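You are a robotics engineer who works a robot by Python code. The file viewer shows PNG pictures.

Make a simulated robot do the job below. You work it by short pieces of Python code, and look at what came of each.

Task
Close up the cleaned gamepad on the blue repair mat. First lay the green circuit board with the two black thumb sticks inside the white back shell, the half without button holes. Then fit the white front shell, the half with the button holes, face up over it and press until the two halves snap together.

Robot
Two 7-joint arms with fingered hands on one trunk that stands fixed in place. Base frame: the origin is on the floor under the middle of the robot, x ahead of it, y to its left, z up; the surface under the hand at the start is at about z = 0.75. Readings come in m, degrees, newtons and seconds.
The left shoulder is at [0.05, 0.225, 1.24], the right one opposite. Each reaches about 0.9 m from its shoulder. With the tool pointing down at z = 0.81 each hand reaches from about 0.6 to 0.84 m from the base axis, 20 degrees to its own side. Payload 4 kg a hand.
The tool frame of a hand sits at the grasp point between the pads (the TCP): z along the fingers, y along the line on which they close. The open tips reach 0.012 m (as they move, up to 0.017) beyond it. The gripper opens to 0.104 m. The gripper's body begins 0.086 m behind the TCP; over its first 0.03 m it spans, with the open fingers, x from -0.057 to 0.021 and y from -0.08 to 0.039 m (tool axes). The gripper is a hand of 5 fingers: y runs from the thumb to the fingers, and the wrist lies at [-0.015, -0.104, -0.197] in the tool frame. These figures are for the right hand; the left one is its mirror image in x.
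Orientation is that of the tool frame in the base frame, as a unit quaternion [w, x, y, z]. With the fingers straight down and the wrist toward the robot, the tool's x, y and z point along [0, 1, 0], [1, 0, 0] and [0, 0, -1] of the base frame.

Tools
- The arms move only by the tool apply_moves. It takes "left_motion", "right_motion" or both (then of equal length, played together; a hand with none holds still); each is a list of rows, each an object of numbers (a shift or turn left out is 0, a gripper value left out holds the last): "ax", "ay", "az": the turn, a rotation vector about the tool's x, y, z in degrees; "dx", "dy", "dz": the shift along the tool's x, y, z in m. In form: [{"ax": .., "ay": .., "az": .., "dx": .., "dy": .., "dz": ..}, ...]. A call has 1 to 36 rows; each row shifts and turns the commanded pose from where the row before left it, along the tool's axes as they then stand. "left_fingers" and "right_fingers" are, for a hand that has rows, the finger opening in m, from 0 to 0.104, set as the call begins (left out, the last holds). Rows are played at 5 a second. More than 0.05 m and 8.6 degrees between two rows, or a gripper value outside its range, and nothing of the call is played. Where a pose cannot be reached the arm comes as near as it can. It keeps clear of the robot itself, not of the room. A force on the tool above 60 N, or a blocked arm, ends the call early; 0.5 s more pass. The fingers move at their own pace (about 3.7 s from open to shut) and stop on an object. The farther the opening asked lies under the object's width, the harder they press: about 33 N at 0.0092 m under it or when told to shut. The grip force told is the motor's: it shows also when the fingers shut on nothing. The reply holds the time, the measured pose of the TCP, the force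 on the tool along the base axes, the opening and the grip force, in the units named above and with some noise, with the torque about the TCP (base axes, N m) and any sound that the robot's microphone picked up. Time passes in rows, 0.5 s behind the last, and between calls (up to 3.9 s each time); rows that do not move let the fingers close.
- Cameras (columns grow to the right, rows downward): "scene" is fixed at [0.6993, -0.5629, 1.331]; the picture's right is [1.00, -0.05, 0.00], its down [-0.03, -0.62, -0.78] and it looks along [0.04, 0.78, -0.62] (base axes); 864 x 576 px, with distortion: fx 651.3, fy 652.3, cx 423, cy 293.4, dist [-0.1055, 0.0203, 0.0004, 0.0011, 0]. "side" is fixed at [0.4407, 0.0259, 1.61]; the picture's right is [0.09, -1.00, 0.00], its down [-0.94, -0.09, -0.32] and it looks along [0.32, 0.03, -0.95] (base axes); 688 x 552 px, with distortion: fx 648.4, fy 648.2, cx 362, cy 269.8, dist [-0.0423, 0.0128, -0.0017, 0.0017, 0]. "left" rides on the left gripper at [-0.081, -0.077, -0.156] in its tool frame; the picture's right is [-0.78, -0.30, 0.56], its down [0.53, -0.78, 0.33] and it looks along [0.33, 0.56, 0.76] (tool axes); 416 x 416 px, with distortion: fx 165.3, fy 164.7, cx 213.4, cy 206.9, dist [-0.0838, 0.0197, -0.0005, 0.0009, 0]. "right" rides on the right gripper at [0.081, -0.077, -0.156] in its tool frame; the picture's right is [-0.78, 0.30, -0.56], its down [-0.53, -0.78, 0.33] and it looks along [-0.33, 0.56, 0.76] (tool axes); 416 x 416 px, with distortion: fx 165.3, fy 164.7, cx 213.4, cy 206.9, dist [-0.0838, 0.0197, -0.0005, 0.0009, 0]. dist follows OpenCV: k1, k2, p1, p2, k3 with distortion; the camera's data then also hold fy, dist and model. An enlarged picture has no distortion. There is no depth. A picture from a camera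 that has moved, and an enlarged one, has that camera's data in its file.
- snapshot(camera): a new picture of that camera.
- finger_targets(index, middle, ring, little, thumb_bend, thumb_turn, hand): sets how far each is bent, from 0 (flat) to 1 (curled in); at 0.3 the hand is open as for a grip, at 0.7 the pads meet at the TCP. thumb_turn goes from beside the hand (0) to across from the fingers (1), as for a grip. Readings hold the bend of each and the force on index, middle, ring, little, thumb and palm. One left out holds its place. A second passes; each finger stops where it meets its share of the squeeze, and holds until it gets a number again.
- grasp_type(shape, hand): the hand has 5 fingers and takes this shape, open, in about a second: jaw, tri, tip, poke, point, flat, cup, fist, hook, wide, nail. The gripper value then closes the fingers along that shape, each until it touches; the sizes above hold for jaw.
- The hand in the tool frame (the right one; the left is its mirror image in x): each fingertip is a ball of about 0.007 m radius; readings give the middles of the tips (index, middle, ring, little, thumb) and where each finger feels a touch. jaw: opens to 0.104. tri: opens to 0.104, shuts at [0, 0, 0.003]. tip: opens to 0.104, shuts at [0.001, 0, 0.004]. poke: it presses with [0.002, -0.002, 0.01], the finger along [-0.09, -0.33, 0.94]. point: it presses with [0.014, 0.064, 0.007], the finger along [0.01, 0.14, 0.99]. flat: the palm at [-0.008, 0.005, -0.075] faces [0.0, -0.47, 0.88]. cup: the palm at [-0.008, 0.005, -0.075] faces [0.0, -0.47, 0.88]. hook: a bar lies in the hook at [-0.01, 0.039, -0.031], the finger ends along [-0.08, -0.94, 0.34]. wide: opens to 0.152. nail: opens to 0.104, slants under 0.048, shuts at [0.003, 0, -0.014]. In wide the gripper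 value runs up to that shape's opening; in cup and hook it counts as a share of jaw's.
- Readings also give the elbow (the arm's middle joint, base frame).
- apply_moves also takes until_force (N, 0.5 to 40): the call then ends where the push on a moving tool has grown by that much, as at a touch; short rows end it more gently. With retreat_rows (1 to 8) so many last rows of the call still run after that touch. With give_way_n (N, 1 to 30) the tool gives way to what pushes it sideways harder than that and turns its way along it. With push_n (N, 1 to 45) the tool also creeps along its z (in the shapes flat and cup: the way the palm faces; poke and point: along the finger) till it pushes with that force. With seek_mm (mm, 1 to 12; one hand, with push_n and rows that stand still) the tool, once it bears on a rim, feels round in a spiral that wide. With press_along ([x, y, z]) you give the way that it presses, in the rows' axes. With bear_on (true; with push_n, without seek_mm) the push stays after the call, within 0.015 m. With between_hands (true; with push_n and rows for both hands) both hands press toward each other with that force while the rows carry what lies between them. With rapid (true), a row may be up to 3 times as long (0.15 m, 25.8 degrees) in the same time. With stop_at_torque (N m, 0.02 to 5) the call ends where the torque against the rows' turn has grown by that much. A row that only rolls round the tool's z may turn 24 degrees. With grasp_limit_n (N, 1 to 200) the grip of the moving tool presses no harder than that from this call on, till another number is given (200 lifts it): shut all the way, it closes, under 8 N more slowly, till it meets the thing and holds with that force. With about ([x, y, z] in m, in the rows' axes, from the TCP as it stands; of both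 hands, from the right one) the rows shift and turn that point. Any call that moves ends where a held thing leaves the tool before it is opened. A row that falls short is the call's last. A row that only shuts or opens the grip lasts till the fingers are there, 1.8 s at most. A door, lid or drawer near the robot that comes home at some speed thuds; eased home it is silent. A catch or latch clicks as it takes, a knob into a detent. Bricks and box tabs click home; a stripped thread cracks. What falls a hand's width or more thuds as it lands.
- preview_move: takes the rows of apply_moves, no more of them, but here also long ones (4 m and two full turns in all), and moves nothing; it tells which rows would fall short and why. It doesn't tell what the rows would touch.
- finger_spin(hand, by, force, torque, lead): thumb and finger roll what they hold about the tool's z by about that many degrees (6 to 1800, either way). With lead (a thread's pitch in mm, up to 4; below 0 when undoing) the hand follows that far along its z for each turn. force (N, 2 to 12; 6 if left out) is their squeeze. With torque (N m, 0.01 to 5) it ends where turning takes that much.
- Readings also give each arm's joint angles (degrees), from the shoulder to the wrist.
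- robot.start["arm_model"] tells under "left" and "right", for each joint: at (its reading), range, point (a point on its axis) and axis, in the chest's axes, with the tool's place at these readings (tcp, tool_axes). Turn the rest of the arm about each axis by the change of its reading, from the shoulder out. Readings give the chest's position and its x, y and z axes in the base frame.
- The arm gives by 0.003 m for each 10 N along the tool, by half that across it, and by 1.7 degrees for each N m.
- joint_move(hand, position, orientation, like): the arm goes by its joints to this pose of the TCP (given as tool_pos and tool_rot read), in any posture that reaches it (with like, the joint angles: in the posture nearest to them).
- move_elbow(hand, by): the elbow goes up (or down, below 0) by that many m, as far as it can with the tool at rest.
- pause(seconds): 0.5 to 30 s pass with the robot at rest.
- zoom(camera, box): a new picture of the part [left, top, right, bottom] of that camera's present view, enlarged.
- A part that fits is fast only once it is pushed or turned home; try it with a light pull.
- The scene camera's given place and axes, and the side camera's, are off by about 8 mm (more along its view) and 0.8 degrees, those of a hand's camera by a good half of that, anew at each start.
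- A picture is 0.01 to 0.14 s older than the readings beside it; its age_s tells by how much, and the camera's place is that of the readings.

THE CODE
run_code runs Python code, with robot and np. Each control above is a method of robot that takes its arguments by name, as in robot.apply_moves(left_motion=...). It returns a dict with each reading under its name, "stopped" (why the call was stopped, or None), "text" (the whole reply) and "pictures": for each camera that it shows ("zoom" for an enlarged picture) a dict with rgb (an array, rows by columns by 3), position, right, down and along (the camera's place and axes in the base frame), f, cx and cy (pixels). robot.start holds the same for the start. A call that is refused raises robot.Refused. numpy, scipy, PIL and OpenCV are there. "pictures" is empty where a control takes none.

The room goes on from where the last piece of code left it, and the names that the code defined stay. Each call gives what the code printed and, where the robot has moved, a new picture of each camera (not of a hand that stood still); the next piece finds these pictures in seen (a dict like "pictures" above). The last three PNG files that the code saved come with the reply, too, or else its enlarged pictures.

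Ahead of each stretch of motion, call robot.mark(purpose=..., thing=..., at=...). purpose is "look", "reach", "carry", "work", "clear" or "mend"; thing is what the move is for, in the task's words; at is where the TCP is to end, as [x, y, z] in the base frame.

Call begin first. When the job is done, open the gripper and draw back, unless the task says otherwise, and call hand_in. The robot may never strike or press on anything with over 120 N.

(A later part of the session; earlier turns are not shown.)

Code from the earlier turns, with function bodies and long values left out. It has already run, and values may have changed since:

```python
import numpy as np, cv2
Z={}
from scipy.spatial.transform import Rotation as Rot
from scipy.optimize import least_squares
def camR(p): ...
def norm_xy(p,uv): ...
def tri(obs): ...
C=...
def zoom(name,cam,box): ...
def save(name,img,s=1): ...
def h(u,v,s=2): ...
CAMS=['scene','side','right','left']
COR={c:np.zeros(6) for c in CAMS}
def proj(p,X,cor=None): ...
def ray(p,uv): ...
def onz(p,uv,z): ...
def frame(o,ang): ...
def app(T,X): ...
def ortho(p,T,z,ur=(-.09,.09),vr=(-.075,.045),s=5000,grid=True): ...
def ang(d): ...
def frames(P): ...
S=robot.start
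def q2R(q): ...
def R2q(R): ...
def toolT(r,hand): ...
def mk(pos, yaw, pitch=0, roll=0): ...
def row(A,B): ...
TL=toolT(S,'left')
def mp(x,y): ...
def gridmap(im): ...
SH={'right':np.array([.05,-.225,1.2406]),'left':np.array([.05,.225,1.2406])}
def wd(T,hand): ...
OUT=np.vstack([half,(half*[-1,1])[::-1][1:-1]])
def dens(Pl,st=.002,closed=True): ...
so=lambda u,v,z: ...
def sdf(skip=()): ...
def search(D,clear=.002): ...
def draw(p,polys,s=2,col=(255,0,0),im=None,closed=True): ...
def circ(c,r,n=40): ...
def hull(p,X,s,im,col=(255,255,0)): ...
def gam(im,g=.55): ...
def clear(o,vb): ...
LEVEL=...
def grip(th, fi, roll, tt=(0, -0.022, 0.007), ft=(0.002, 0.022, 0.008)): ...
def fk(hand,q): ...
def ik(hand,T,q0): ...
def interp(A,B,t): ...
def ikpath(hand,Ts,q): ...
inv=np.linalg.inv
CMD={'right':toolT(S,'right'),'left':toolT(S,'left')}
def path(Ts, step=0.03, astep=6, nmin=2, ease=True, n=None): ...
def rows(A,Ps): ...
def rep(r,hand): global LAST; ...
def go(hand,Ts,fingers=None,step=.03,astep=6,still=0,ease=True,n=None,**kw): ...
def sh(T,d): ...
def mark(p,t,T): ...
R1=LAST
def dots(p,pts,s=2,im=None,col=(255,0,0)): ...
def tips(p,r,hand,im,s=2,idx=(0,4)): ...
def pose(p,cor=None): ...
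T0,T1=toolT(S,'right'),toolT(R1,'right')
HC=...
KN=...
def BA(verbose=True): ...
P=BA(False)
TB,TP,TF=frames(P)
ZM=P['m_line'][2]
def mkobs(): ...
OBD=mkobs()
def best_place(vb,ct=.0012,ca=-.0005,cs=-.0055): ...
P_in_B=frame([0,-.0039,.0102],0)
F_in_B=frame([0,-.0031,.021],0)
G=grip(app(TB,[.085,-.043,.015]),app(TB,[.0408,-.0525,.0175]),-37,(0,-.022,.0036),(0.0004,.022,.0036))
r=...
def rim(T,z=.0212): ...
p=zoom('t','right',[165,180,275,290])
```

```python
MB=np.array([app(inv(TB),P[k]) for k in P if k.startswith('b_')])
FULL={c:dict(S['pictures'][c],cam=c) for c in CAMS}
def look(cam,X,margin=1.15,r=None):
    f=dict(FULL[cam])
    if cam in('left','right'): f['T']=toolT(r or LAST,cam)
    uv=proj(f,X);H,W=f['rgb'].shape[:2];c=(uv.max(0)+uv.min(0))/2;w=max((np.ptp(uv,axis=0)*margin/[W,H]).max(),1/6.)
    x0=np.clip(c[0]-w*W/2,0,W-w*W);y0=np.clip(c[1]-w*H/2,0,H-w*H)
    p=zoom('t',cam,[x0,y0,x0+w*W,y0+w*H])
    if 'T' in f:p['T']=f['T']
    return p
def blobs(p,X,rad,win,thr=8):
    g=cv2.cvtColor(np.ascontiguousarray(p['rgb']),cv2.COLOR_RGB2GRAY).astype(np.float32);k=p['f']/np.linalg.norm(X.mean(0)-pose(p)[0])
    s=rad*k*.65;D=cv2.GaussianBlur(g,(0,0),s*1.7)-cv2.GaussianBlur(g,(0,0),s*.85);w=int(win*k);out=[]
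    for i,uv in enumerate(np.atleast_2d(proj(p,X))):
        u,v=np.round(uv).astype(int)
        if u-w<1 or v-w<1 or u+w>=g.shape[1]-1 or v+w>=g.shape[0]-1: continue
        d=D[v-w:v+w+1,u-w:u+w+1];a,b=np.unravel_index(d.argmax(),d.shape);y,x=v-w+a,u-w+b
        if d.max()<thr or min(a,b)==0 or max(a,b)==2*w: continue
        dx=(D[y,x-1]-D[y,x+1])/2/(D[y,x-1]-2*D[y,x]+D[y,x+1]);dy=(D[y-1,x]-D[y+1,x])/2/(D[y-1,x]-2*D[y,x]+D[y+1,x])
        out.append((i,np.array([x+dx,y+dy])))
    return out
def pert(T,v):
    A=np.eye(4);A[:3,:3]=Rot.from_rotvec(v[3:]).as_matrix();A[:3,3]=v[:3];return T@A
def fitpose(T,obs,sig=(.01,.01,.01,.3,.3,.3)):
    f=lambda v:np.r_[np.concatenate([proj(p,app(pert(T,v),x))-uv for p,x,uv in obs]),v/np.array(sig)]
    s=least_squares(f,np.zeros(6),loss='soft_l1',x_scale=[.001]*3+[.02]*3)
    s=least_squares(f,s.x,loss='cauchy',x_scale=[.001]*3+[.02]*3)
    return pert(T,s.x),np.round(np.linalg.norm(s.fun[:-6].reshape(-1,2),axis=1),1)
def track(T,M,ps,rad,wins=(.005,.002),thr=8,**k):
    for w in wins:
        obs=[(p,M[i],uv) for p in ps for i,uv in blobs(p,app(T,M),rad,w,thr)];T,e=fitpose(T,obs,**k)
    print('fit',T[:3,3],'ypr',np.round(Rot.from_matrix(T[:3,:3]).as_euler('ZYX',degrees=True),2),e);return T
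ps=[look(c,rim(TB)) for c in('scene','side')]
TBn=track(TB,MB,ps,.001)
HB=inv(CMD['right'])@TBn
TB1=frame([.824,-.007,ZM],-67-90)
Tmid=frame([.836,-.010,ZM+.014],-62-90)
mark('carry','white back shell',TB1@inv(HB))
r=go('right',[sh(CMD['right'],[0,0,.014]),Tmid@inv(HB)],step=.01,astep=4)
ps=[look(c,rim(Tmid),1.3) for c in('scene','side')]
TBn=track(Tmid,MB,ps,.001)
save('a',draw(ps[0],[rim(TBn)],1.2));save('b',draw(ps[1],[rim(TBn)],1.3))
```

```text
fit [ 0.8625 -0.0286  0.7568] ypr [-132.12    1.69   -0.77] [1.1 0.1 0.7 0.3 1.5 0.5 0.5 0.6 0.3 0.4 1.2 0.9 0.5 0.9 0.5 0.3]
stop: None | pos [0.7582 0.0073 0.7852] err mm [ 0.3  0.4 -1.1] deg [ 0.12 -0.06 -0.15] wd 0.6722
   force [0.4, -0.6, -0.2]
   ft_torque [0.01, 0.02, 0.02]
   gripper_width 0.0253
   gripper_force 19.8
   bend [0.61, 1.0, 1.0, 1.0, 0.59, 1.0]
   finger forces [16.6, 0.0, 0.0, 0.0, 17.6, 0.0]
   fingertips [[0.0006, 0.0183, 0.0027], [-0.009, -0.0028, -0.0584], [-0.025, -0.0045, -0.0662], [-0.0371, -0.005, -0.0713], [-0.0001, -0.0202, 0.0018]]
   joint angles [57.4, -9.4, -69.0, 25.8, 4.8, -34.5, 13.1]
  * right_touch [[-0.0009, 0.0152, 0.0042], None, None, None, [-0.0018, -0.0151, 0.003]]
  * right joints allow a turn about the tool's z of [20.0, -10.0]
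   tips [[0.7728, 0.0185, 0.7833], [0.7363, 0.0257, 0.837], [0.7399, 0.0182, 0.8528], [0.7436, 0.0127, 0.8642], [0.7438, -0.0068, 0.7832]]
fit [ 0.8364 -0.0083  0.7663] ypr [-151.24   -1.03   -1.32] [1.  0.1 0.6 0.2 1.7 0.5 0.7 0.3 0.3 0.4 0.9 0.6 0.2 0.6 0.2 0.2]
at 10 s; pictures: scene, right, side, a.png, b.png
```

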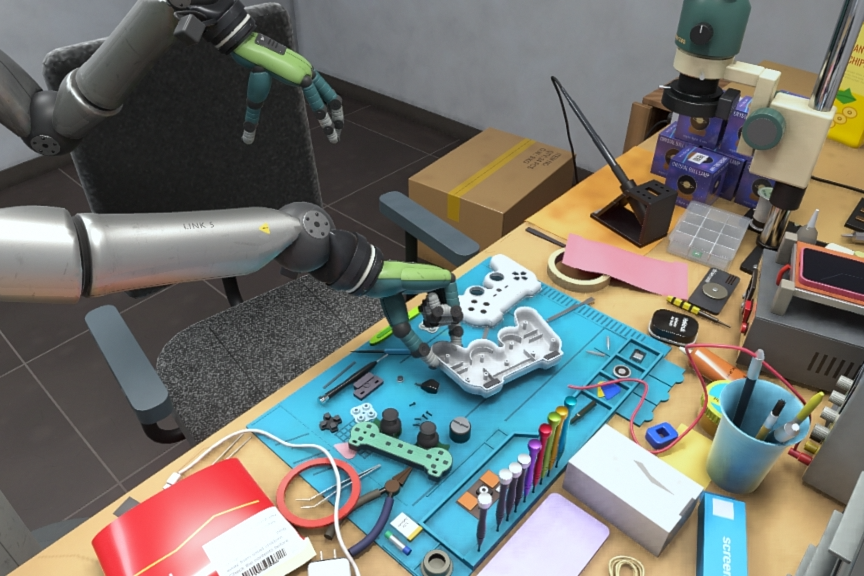

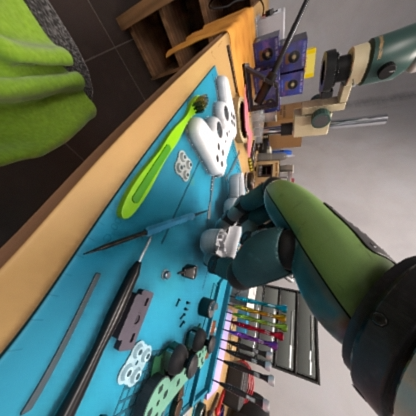

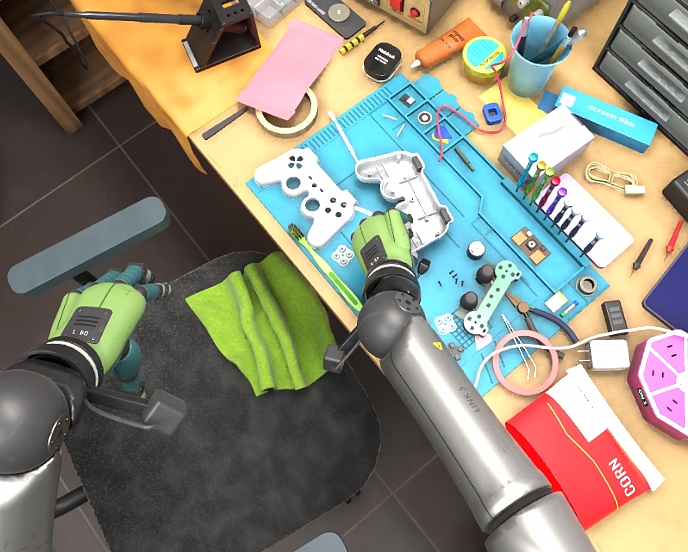

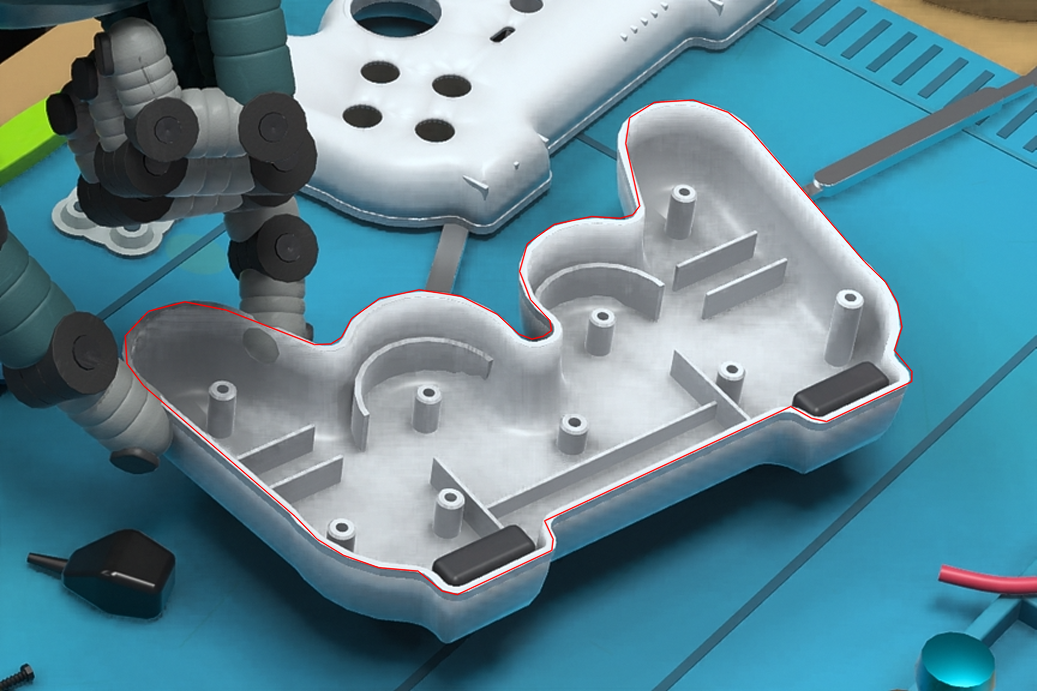

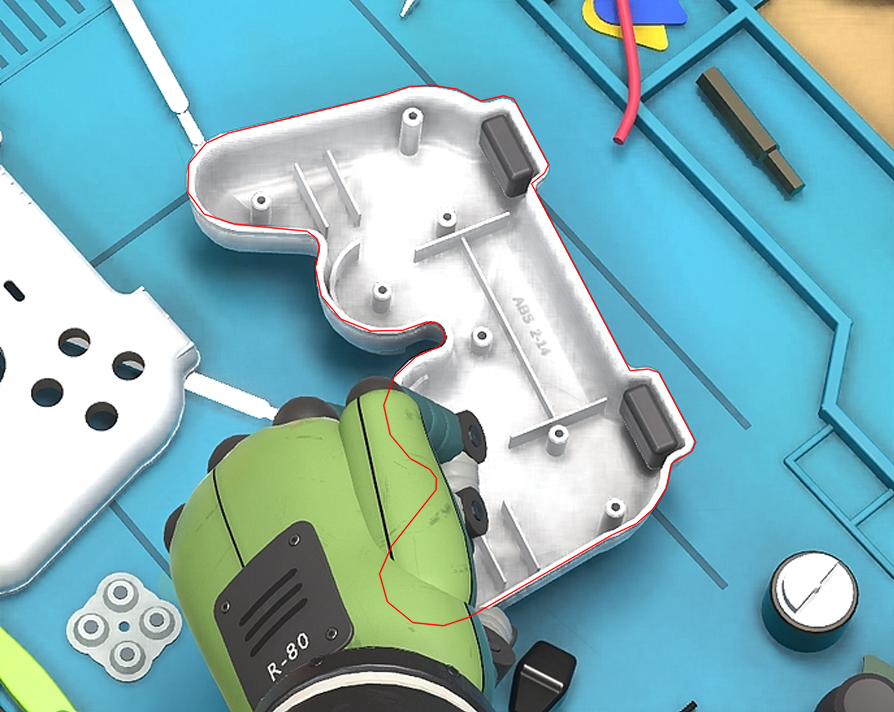

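```python
d,o,c=best_place(-67,ct=-.0003,ca=0,cs=-.0055);print(d,o,c)
TB1=frame([*o,ZM],-157)
HB=inv(CMD['right'])@TBn
mark('carry','white back shell',TB1@inv(HB))
r=go('right',[sh(TB1,[.004,.001,.004])@inv(HB),sh(TB1,[0,0,.0008])@inv(HB)],step=.004,astep=2,until_force=3,still=2)
ps=[look(c,rim(TB1),1.3) for c in('scene','side')]
TBn=track(CMD['right']@HB,MB,ps,.001)
print(clear(TBn[:2,3],ang(TBn[:3,1])))
TRG=[np.c_[OBD['trig'],np.full(len(OBD['trig']),ZM+z)] for z in(0,.008)]
save('a',draw(ps[0],[rim(TBn)]+TRG,1.2))
p=look('right',np.vstack(TRG+[P['m_awl'],rim(TBn)]),1.1);save('b',dots(p,[P['m_awl']],2,draw(p,TRG,2)))
```

```text
0.8982391731645014 [ 0.823  -0.0075] {'trig': np.float64(-0.000282842712474619), 'awl': np.float64(0.00212602916254693), 'spud': np.float64(-0.004816637831516918)}
Traceback (most recent call last):
  File "code27", line 6, in <module>
    r=go('right',[sh(TB1,[.004,.001,.004])@inv(HB),sh(TB1,[0,0,.0008])@inv(HB)],step=.004,astep=2,until_force=3,still=2)
  File "code19", line 34, in go
    assert all(wd(p,hand)<.6785 for p in Ps),[round(wd(p,hand),4) for p in Ps]
           ~~~^^^^^^^^^^^^^^^^^^^^^^^^^^^^^^
AssertionError: [np.float64(0.6719), np.float64(0.673), np.float64(0.6745), np.float64(0.6762), np.float64(0.6778), np.float64(0.6786), np.float64(0.678), np.float64(0.6774)]
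at 10 s; pictures: none, as the robot has not moved
```

```python
def rotabout(T,c,rv):
    A=np.eye(4);A[:3,:3]=Rot.from_rotvec(np.radians(rv)).as_matrix();A[:3,3]=c-A[:3,:3]@c;return A@T
E=TB1@inv(HB);E=sh(rotabout(E,E[:3,3],[.5,-1.4,0]),[0,0,.0005]);print(wd(E,'right'))
r=go('right',[sh(E,[.002,.001,.006]),E],step=.004,astep=2,until_force=3,still=2)
ps=[look(c,rim(TB1),1.3) for c in('scene','side')]
TBn=track(CMD['right']@HB,MB,ps,.001)
print(clear(TBn[:2,3],ang(TBn[:3,1])))
TRG=[np.c_[OBD['trig'],np.full(len(OBD['trig']),ZM+z)] for z in(0,.008)]
save('a',draw(ps[0],[rim(TBn)]+TRG,1.2))
p=look('right',np.vstack(TRG+[P['m_awl'],rim(TBn)]),1.1);save('b',dots(p,[P['m_awl']],2,draw(p,TRG,2)))
```

```text
0.6756223745585231
stop: None | pos [0.7462 0.0168 0.7714] err mm [ 0.3  1.1 -1.2] deg [-0.01  0.03  0.35] wd 0.6764
   force [0.7, 0.1, 0.6]
   ft_torque [0.01, 0.0, -0.01]
   gripper_width 0.0253
   gripper_force 19.9
   bend [0.61, 1.0, 1.0, 1.0, 0.59, 1.0]
   finger forces [16.7, 0.1, 0.1, 0.0, 17.6, 0.0]
   fingertips [[0.0006, 0.0183, 0.0027], [-0.009, -0.0028, -0.0584], [-0.025, -0.0045, -0.0662], [-0.0371, -0.005, -0.0713], [-0.0001, -0.0202, 0.0018]]
   joint angles [57.6, -12.6, -79.9, 22.0, 0.5, -36.8, 30.5]
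  * left_mean force [-0.21, -0.29, 0.0]
  * right_mean force [-0.01, -0.05, -0.81]
  * right_touch [[-0.001, 0.0153, 0.0047], None, None, None, [-0.0005, -0.0158, 0.0031]]
  * right joints allow a turn about the tool's z of [10.0, -20.0]
   tips [[0.7619, 0.0266, 0.7701], [0.7236, 0.0375, 0.822], [0.7258, 0.0298, 0.838], [0.7283, 0.0241, 0.8496], [0.7307, 0.0041, 0.7687]]
fit [ 0.8234 -0.0059  0.7564] ypr [-156.2     1.25    0.22] [0.8 0.2 0.5 0.2 1.9 0.4 0.6 0.2 0.3 0.5 0.8 0.6 0.3 0.2 0.7 0.4 0.2]
{'trig': np.float64(0.0006324555320336759), 'awl': np.float64(0.0016492422502470642), 'spud': np.float64(-0.00596657355607052)}
at 13 s; pictures: scene, right, side, a.png, b.png
```

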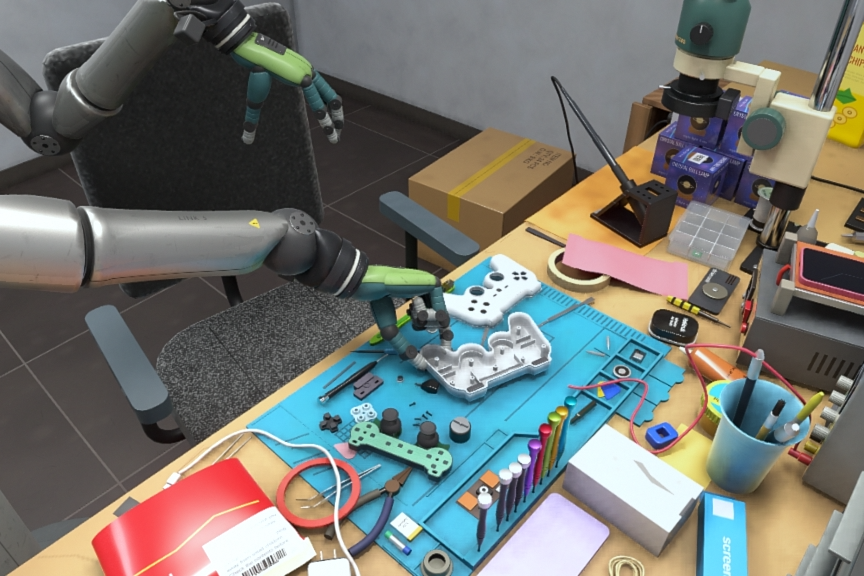

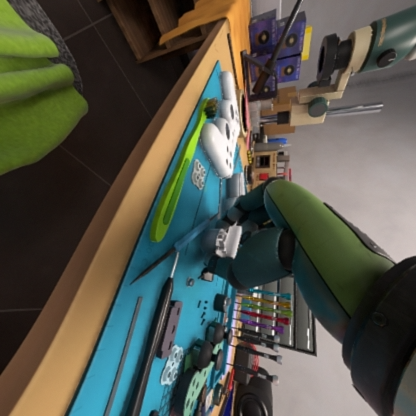

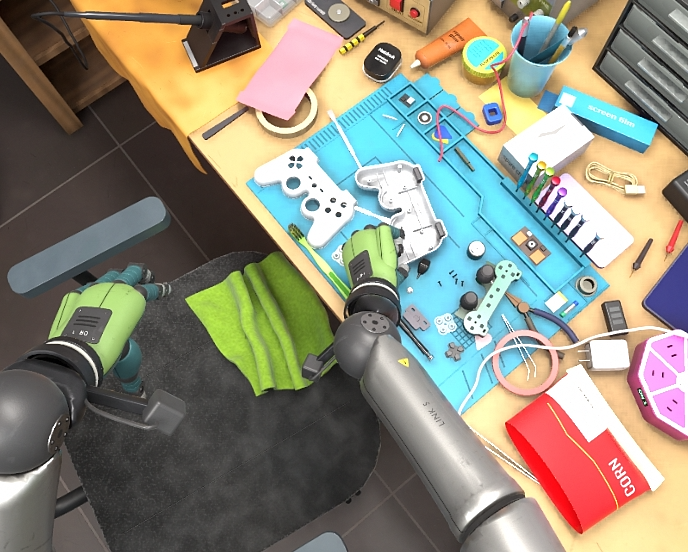

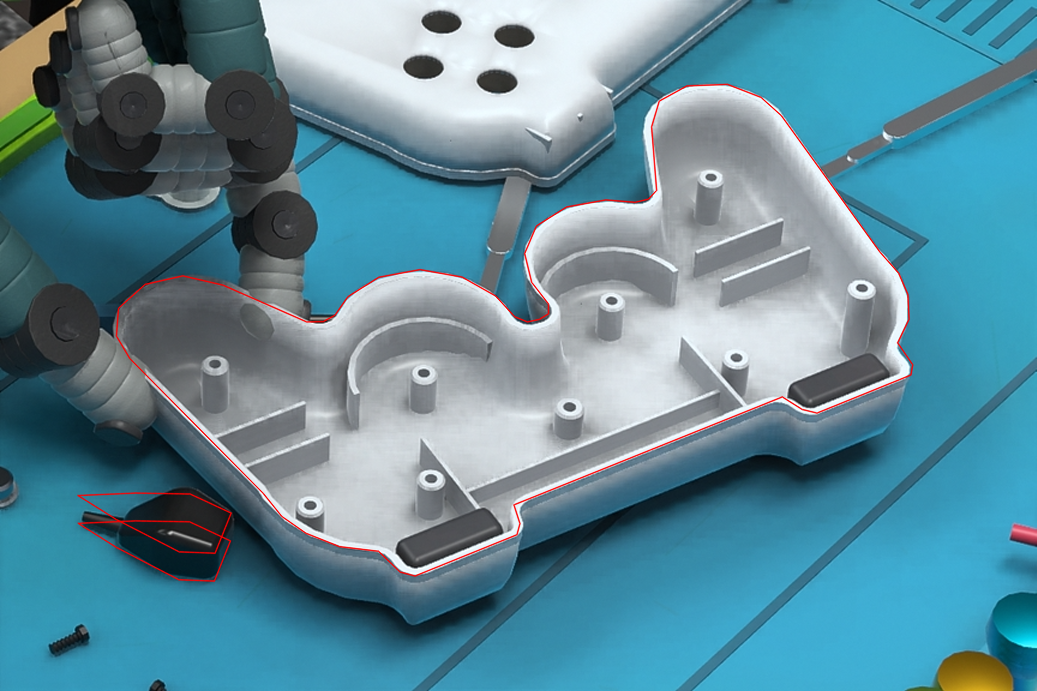

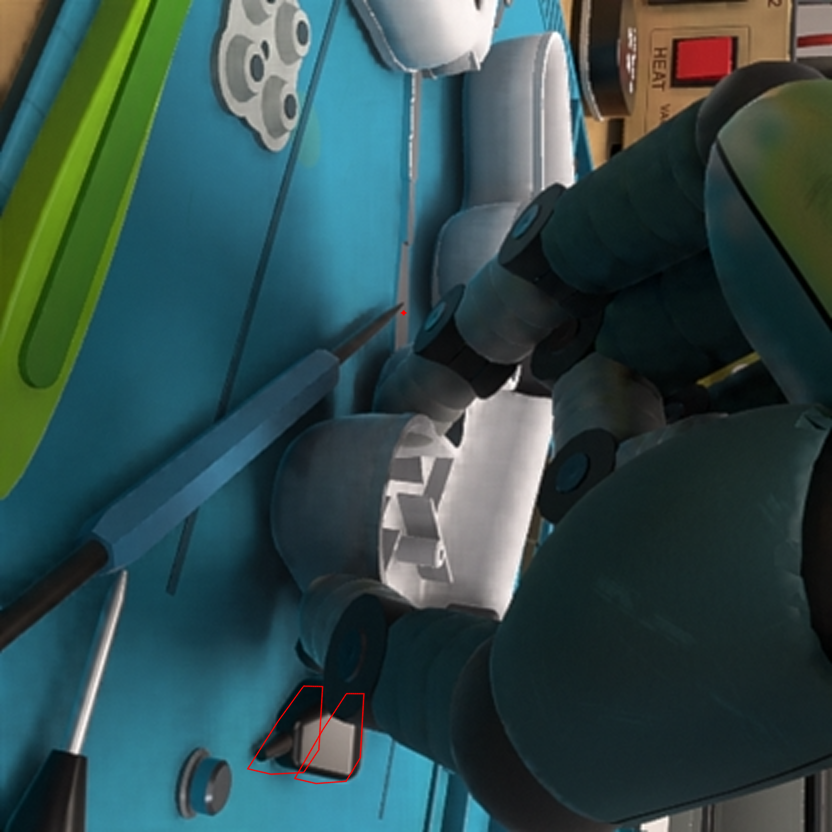

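```python
tb=[405,365,453,397]
pa=zoom('t','scene',[405,370,453,402])
r=go('right',[sh(CMD['right'],[-.002,-.001,-.0007])],step=.001,until_force=2,still=2)
ps=[look(c,rim(TB1),1.3) for c in('scene','side')]
TBn=track(CMD['right']@HB,MB,ps,.001)
print(clear(TBn[:2,3],ang(TBn[:3,1])))
pb=zoom('t','scene',[405,370,453,402])
save('a',np.vstack([gam(draw(pa,TRG,1)),gam(draw(pb,TRG,1))]))
```

```text
stop: None | pos [0.7444 0.0153 0.7712] err mm [ 0.5  0.6 -0.7] deg [-0.01  0.03  0.35] wd 0.6745
   force [1.0, 0.7, 0.9]
   ft_torque [-0.05, 0.03, 0.03]
   gripper_width 0.0253
   gripper_force 19.9
   bend [0.61, 1.0, 1.0, 1.0, 0.59, 1.0]
   finger forces [17.0, 0.0, 0.1, 0.0, 17.3, 0.0]
   fingertips [[0.0006, 0.0183, 0.0027], [-0.009, -0.0028, -0.0584], [-0.025, -0.0045, -0.0662], [-0.0371, -0.005, -0.0713], [-0.0001, -0.0202, 0.0018]]
   joint angles [57.3, -11.5, -79.9, 24.2, 0.3, -37.8, 30.7]
  * left_mean force [0.11, 0.18, 0.02]
  * right_mean force [0.37, 0.95, 0.66]
  * right_touch [[-0.0009, 0.0152, 0.0042], None, None, None, [-0.0007, -0.0148, 0.0029]]
  * right joints allow a turn about the tool's z of [10.0, -20.0]
   tips [[0.7601, 0.0251, 0.7699], [0.7218, 0.036, 0.8218], [0.724, 0.0283, 0.8378], [0.7265, 0.0226, 0.8494], [0.7289, 0.0026, 0.7685]]
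fit [ 0.8216 -0.0069  0.7557] ypr [-155.87    0.78    0.09] [0.8 0.2 0.6 0.3 1.9 0.6 0.5 0.2 0.4 0.4 0.8 0.4 0.1 0.3 0.5 0.4 0.2]
{'trig': np.float64(-0.0015231546211727817), 'awl': np.float64(0.0031622776601683794), 'spud': np.float64(-0.004123105625617661)}
at 14 s; pictures: scene, side, a.png
```

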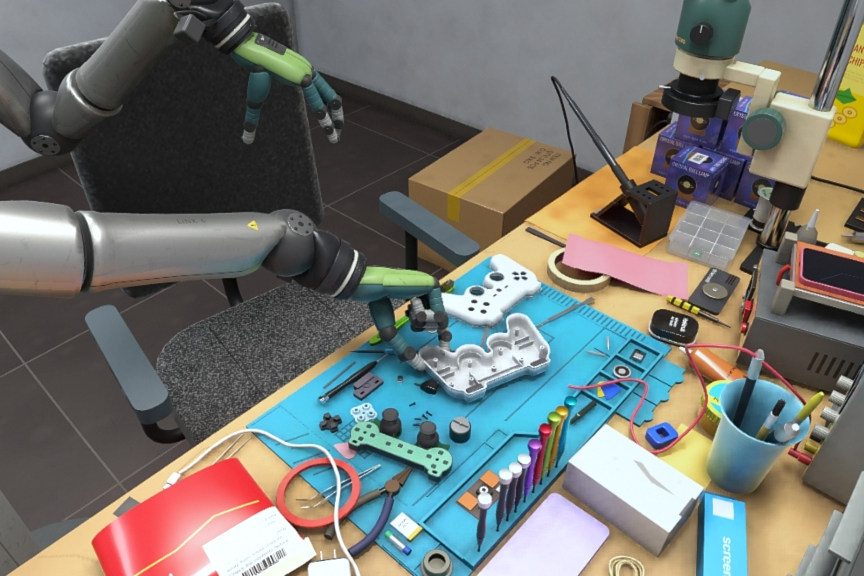

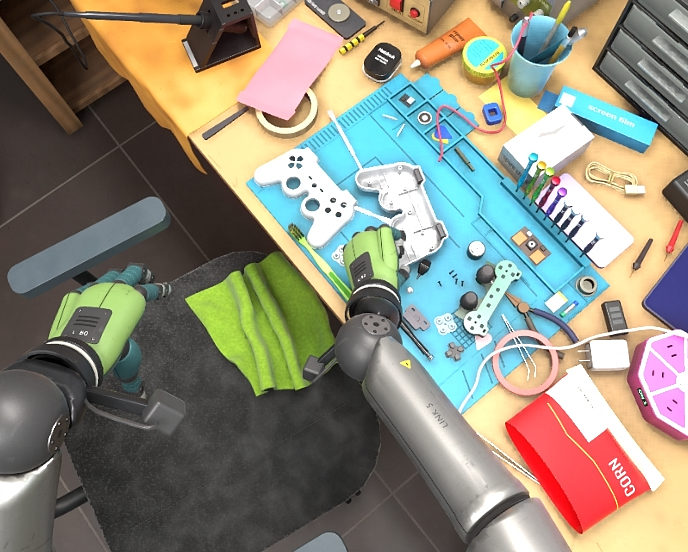

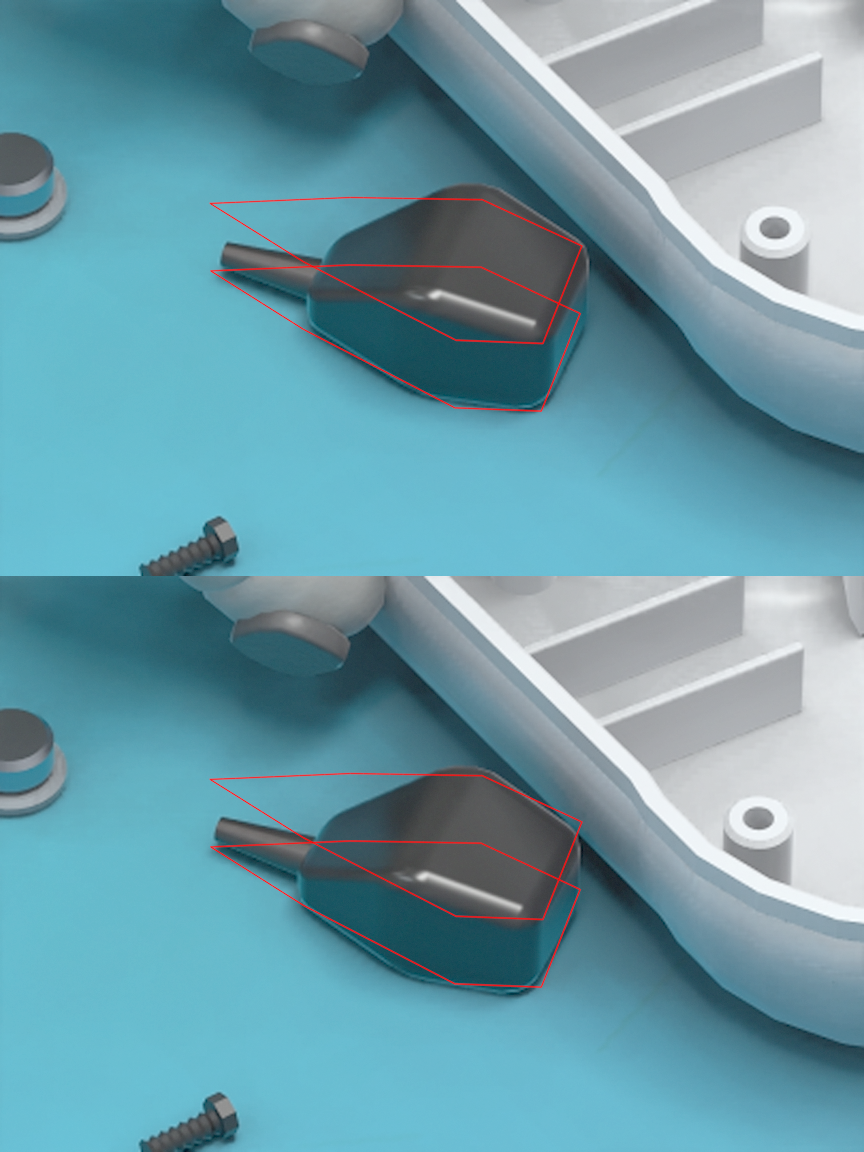

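```python
vb=ang(TBn[:3,1])
for s in(0,.003,.005,.007,.009):
    o=TBn[:2,3]+s*np.array([np.cos(np.radians(187)),np.sin(np.radians(187))]);T=frame([*o,ZM],vb-90);t=''
    for zt in(.019,.016,.013,.010):
        g=grip(app(T@P_in_B,[.039,-.0245,zt]),app(T@P_in_B,[.0125,-.0208,.0255]),0,(0,-.0145,.003),(-.0025,.0145,.0035));t+=' %.4f(%.0f)'%(wd(g,'right'),np.degrees(np.arcsin(g[2,1])))
    print(s,o,{k:round(float(v)*1000,1) for k,v in clear(o,vb).items()},t)
p=zoom('t','side',[345,185,460,277]);save('a',draw(p,TRG+[np.c_[OBD['spud'],np.full(len(OBD['spud']),ZM+.001)]],1.5))
```

```text
0 [ 0.8216 -0.0069] {'trig': -1.5, 'awl': 3.2, 'spud': -4.1}  0.6849(15) 0.6778(20) 0.6740(26) 0.6730(31)
0.003 [ 0.8187 -0.0073] {'trig': -4.1, 'awl': 3.6, 'spud': -1.6}  0.6822(15) 0.6751(20) 0.6714(26) 0.6705(31)
0.005 [ 0.8167 -0.0075] {'trig': -6.0, 'awl': 4.0, 'spud': -0.7}  0.6804(15) 0.6733(20) 0.6696(26) 0.6688(31)
0.007 [ 0.8147 -0.0078] {'trig': -7.7, 'awl': 4.2, 'spud': -2.5}  0.6786(15) 0.6716(20) 0.6679(26) 0.6670(31)
0.009 [ 0.8127 -0.008 ] {'trig': -9.6, 'awl': 4.4, 'spud': -4.4}  0.6768(15) 0.6698(20) 0.6662(26) 0.6653(31)
at 14 s; pictures: a.png
```

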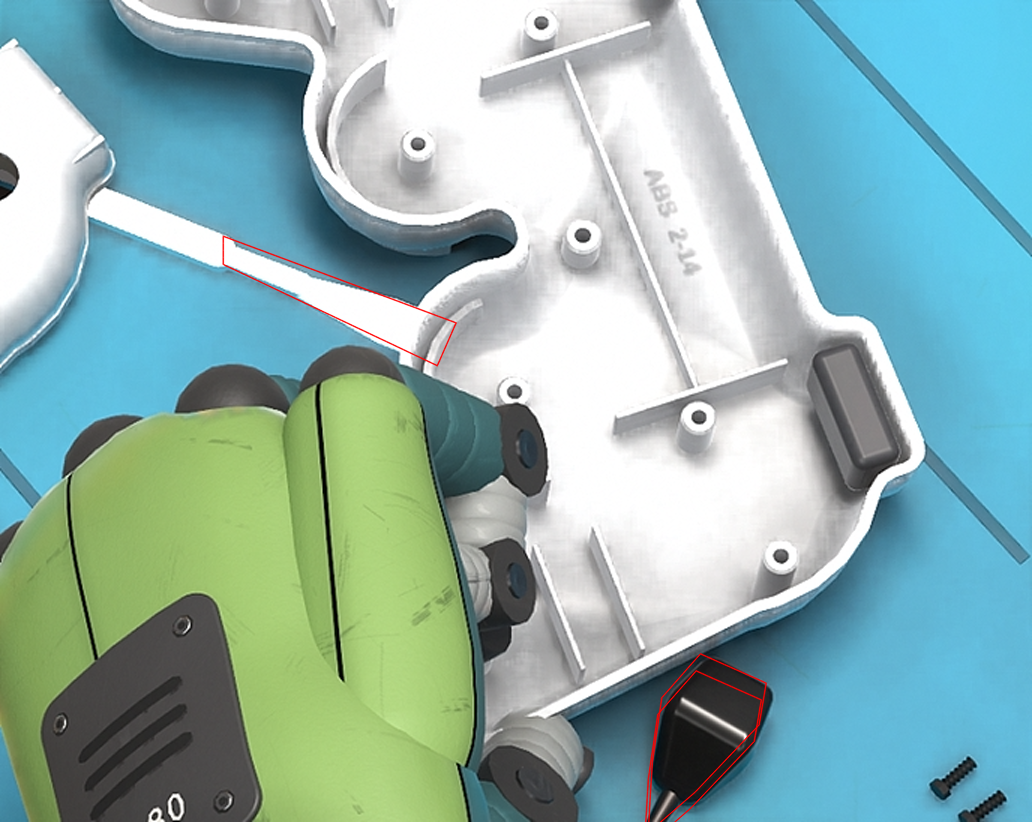

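```python
E=sh(CMD['right'],[-.0065,-.0008,.0002]);mark('carry','white back shell',E)
r=go('right',[E],step=.002,until_force=3,still=1)
ps=[look(c,rim(TB1),1.35) for c in('scene','side')]
TBn=track(CMD['right']@HB,MB,ps,.001)
save('a',gam(draw(ps[0],TRG,1.3),.8));save('b',draw(ps[1],TRG+[np.c_[OBD['spud'],np.full(len(OBD['spud']),ZM+.001)]],1.5))
```

```text
stop: None | pos [0.7366 0.0148 0.7704] err mm [-0.8  0.9 -1.7] deg [-0.01  0.03  0.35] wd 0.6685
   force [0.5, 0.2, 0.6]
   ft_torque [0.04, 0.02, -0.02]
   gripper_width 0.0253
   gripper_force 19.9
   bend [0.61, 1.0, 1.0, 1.0, 0.59, 1.0]
   finger forces [16.8, 0.0, 0.0, 0.0, 17.4, 0.0]
   fingertips [[0.0006, 0.0183, 0.0027], [-0.009, -0.0028, -0.0584], [-0.025, -0.0045, -0.0662], [-0.0371, -0.005, -0.0713], [-0.0001, -0.0202, 0.0018]]
   joint angles [56.6, -9.3, -80.0, 29.2, -0.2, -40.5, 31.1]
  * right_touch [[-0.001, 0.0151, 0.0039], None, None, None, [-0.0009, -0.0153, 0.0033]]
  * right joints allow a turn about the tool's z of [20.0, -30.0]
   tips [[0.7523, 0.0246, 0.7691], [0.714, 0.0355, 0.821], [0.7162, 0.0278, 0.837], [0.7187, 0.0221, 0.8486], [0.7211, 0.0021, 0.7677]]
fit [ 0.8154 -0.0074  0.7559] ypr [-155.71    0.68    0.33] [0.7 0.2 0.5 0.2 1.8 0.4 0.6 0.2 0.3 0.5 0.8 0.6 0.1 0.4 0.4 0.2 0.3]
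at 15 s; pictures: scene, right, side, a.png, b.png
```

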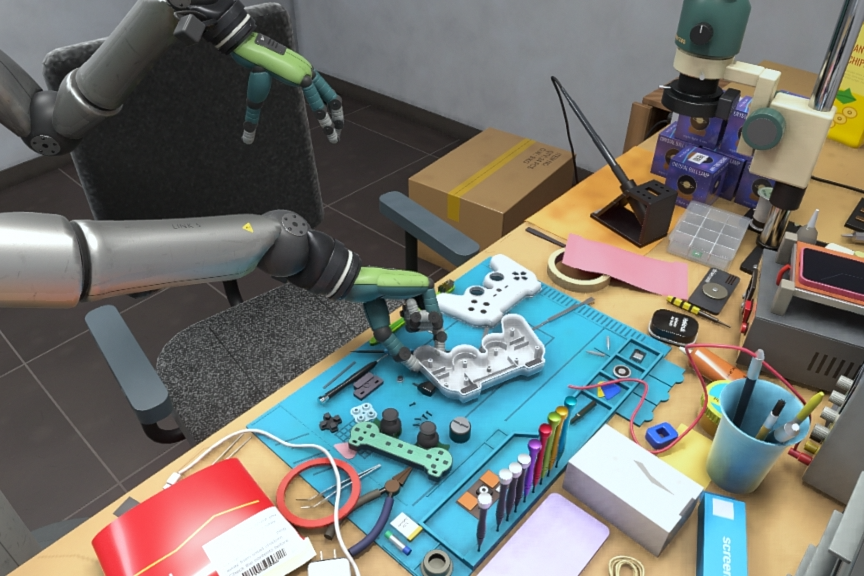

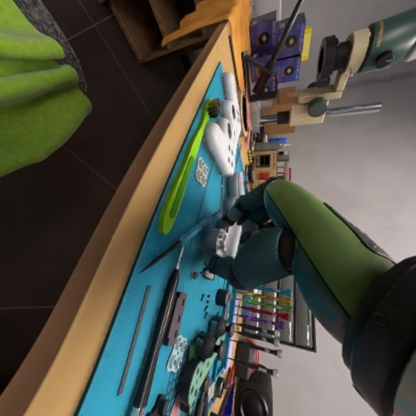

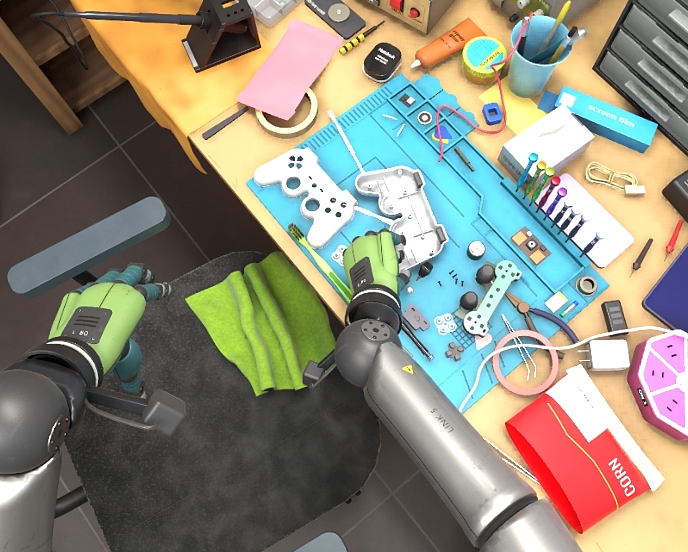

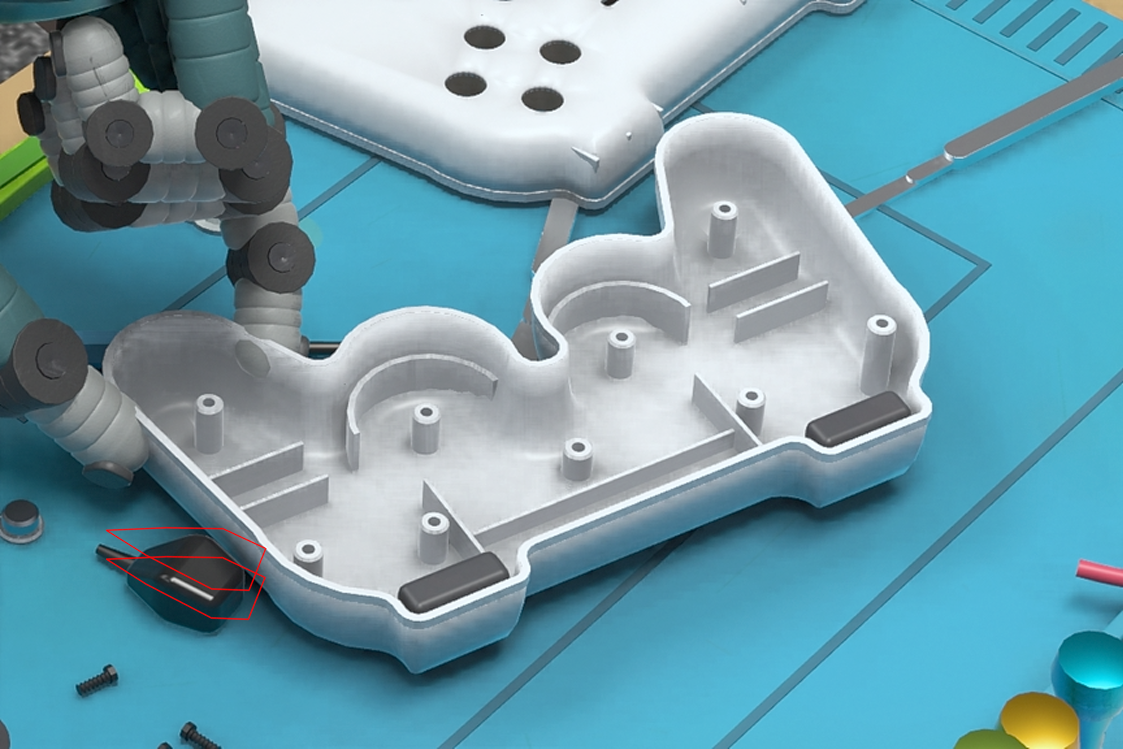

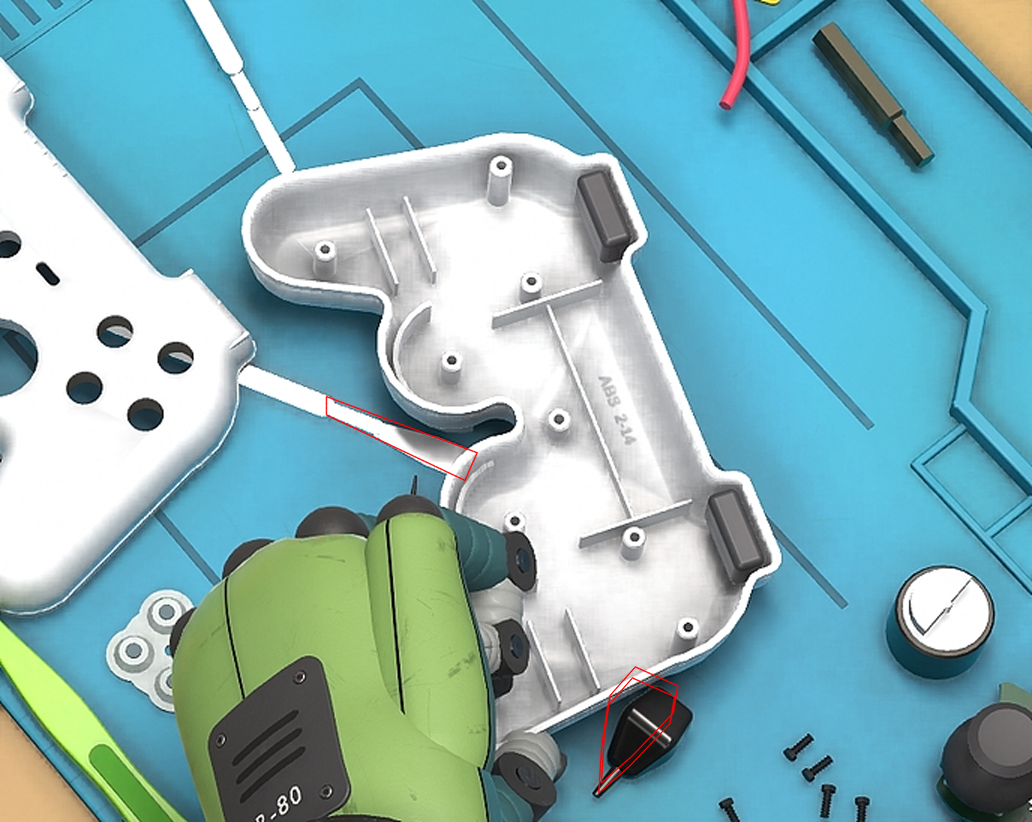

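```python
GP=grip(app(TP,[.039,-.0247,.0145]),app(TP,[.0125,-.0206,.0255]),0,(0,-.0145,.003),(0,.0145,.0035))
print(wd(GP,'right'))
U=sh(CMD['right'],[-.004,-.002,.03]);U2=interp(sh(U,[0,0,.03]),sh(GP,[0,0,.07]),.3)
mark('clear','white back shell',U2)
r=go('right',[],fingers=.04,still=2)
r=go('right',[U,U2],step=.018)
mark('reach','green circuit board',GP)
r=robot.grasp_type(shape='tri',hand='right');rep(r,'right')
r=go('right',[sh(GP,[0,0,.04])],fingers=.036,astep=6)
R2=r
ps=[look(c,rim(TBn),1.2) for c in('scene','side')]
TB2=track(TBn,MB,ps,.001);Z['cb2'],Z['sb2']=ps
save('a',draw(ps[1],TRG+[rim(TB2)],1.5))
MP=np.array([(43.1,0),(-43.1,0),(0,0),(13,3),(-13,3)]+[(s*43.1+a,b) for s in(1,-1) for a,b in((9.5,0),(-9.5,0),(0,9.5),(0,-9.5))])/1000;MP=np.c_[MP,np.full(len(MP),.0142)]
def sticks(T): return [app(T,circ([u,-.0222,z],rr)) for u in(-.0226,.0226) for z,rr in((.0318,.007),(.0305,.0092))]
p=look('right',np.vstack([app(TP,MP),app(toolT(r,'right'),r['right_fingertips'])]),1.2);Z['r2']=p
save('b',tips(p,r,'right',dots(p,app(TP,MP),2,draw(p,sticks(TP),2)),2,(0,1,4)))
p=look('scene',np.vstack([app(TP,MP),app(toolT(r,'right'),r['right_fingertips'])]),1.3);Z['c2']=p
save('c',tips(p,r,'right',dots(p,app(TP,MP),1.3,draw(p,sticks(TP),1.3)),1.3,(0,1,4)))
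```

```text
0.6295738897272142
stop: None | pos [0.7366 0.0151 0.7705] err mm [-0.8  1.2 -1.6] deg [-0.01  0.03  0.35] wd 0.6686
   force [0.3, 0.1, -0.8]
   ft_torque [-0.01, 0.0, -0.02]
   gripper_width 0.042
   gripper_force 0.1
   bend [0.54, 0.93, 0.95, 0.97, 0.53, 1.0]
   finger forces [0.0, 0.0, 0.1, 0.0, 0.1, 0.0]
   fingertips [[0.0, 0.0272, 0.0039], [-0.0083, -0.0042, -0.0482], [-0.0253, -0.0067, -0.0563], [-0.0363, -0.0098, -0.0622], [0.0, -0.0279, 0.0029]]
   joint angles [56.6, -9.3, -80.0, 29.2, -0.3, -40.5, 31.1]
  * left_mean force [0.1, -0.07, 0.17]
  * right_mean force [0.24, 0.09, 0.09]
  * right joints allow a turn about the tool's z of [20.0, -30.0]
   tips [[0.7602, 0.0291, 0.7693], [0.7168, 0.0305, 0.8127], [0.7186, 0.0219, 0.8295], [0.7183, 0.0157, 0.8408], [0.7152, -0.0026, 0.7664]]
stop: None | pos [ 0.7207 -0.016   0.8366] err mm [ 1.   1.7 -0.1] deg [ 0.01 -0.04 -0.02] wd 0.6225
   force [-0.1, 0.7, -0.5]
   ft_torque [0.0, 0.02, 0.0]
   gripper_width 0.0419
   gripper_force 0.0
   bend [0.54, 0.93, 0.95, 0.96, 0.53, 1.0]
   finger forces [0.0, 0.0, 0.0, 0.0, 0.1, 0.0]
   fingertips [[0.0, 0.0272, 0.0039], [-0.0083, -0.0042, -0.0482], [-0.0257, -0.0067, -0.0556], [-0.0363, -0.0098, -0.0622], [-0.0003, -0.0288, 0.0034]]
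   joint angles [57.2, 2.1, -78.3, 54.9, -3.5, -63.1, 51.2]
  * right joints allow a turn about the tool's z of [40.0, -80.0]
   tips [[0.7473, -0.0103, 0.8402], [0.7009, -0.0033, 0.8797], [0.698, -0.0157, 0.8939], [0.6941, -0.0228, 0.9039], [0.6952, -0.0256, 0.8267]]
stop: None | pos [ 0.7209 -0.0159  0.8367] err mm [ 1.2  1.8 -0. ] deg [ 0.12 -0.15 -0.14] wd 0.6226
   force [0.6, 0.3, -1.0]
   ft_torque [-0.02, 0.02, 0.01]
   gripper_width 0.0955
   gripper_force 0.0
   bend [0.31, 0.33, 0.95, 0.96, 0.34, 0.98]
   finger forces [0.0, 0.1, 0.0, 0.0, 0.0, 0.1]
   fingertips [[0.0073, 0.0561, 0.0043], [-0.0091, 0.0552, 0.0045], [-0.0257, -0.0067, -0.0556], [-0.0363, -0.0098, -0.0622], [-0.0001, -0.0573, 0.0017]]
   joint angles [57.2, 2.0, -78.3, 54.8, -3.4, -63.0, 51.1]
   tips [[0.7737, 0.0037, 0.8436], [0.7748, -0.0108, 0.8514], [0.6981, -0.0157, 0.894], [0.6941, -0.0228, 0.9039], [0.6683, -0.0322, 0.8209]]
stop: None | pos [ 0.689  -0.0862  0.8169] err mm [ 1.1  0.5 -0.5] deg [-0.29  0.12  0.04] wd 0.6118
   force [-0.1, 0.4, 0.8]
   ft_torque [-0.02, 0.0, -0.03]
   gripper_width 0.0353
   gripper_force 0.1
   bend [0.56, 0.56, 0.95, 0.96, 0.57, 1.0]
   finger forces [0.0, 0.0, 0.0, 0.0, 0.0, 0.1]
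   fingertips [[0.0094, 0.0249, 0.0041], [-0.0088, 0.0246, 0.0037], [-0.0257, -0.0067, -0.0556], [-0.0369, -0.0082, -0.0626], [-0.0002, -0.0253, 0.0035]]
   joint angles [48.4, 4.3, -67.5, 59.4, -15.2, -82.9, 94.3]
  * right joints allow a turn about the tool's z of [40.0, -160.0]
   tips [[0.7143, -0.0931, 0.823], [0.7032, -0.1075, 0.8233], [0.6512, -0.0899, 0.8654], [0.6412, -0.0965, 0.8713], [0.6713, -0.0735, 0.8037]]
fit [ 0.8153 -0.0073  0.7548] ypr [-155.58    0.02    0.14] [0.9 0.1 0.7 0.1 2.2 0.7 0.6 0.3 0.4 0.5 0.8 0.8 0.2 0.6 0.3 0.2 0.2 0.3]
at 23 s; pictures: scene, right, side, a.png, b.png, c.png
```

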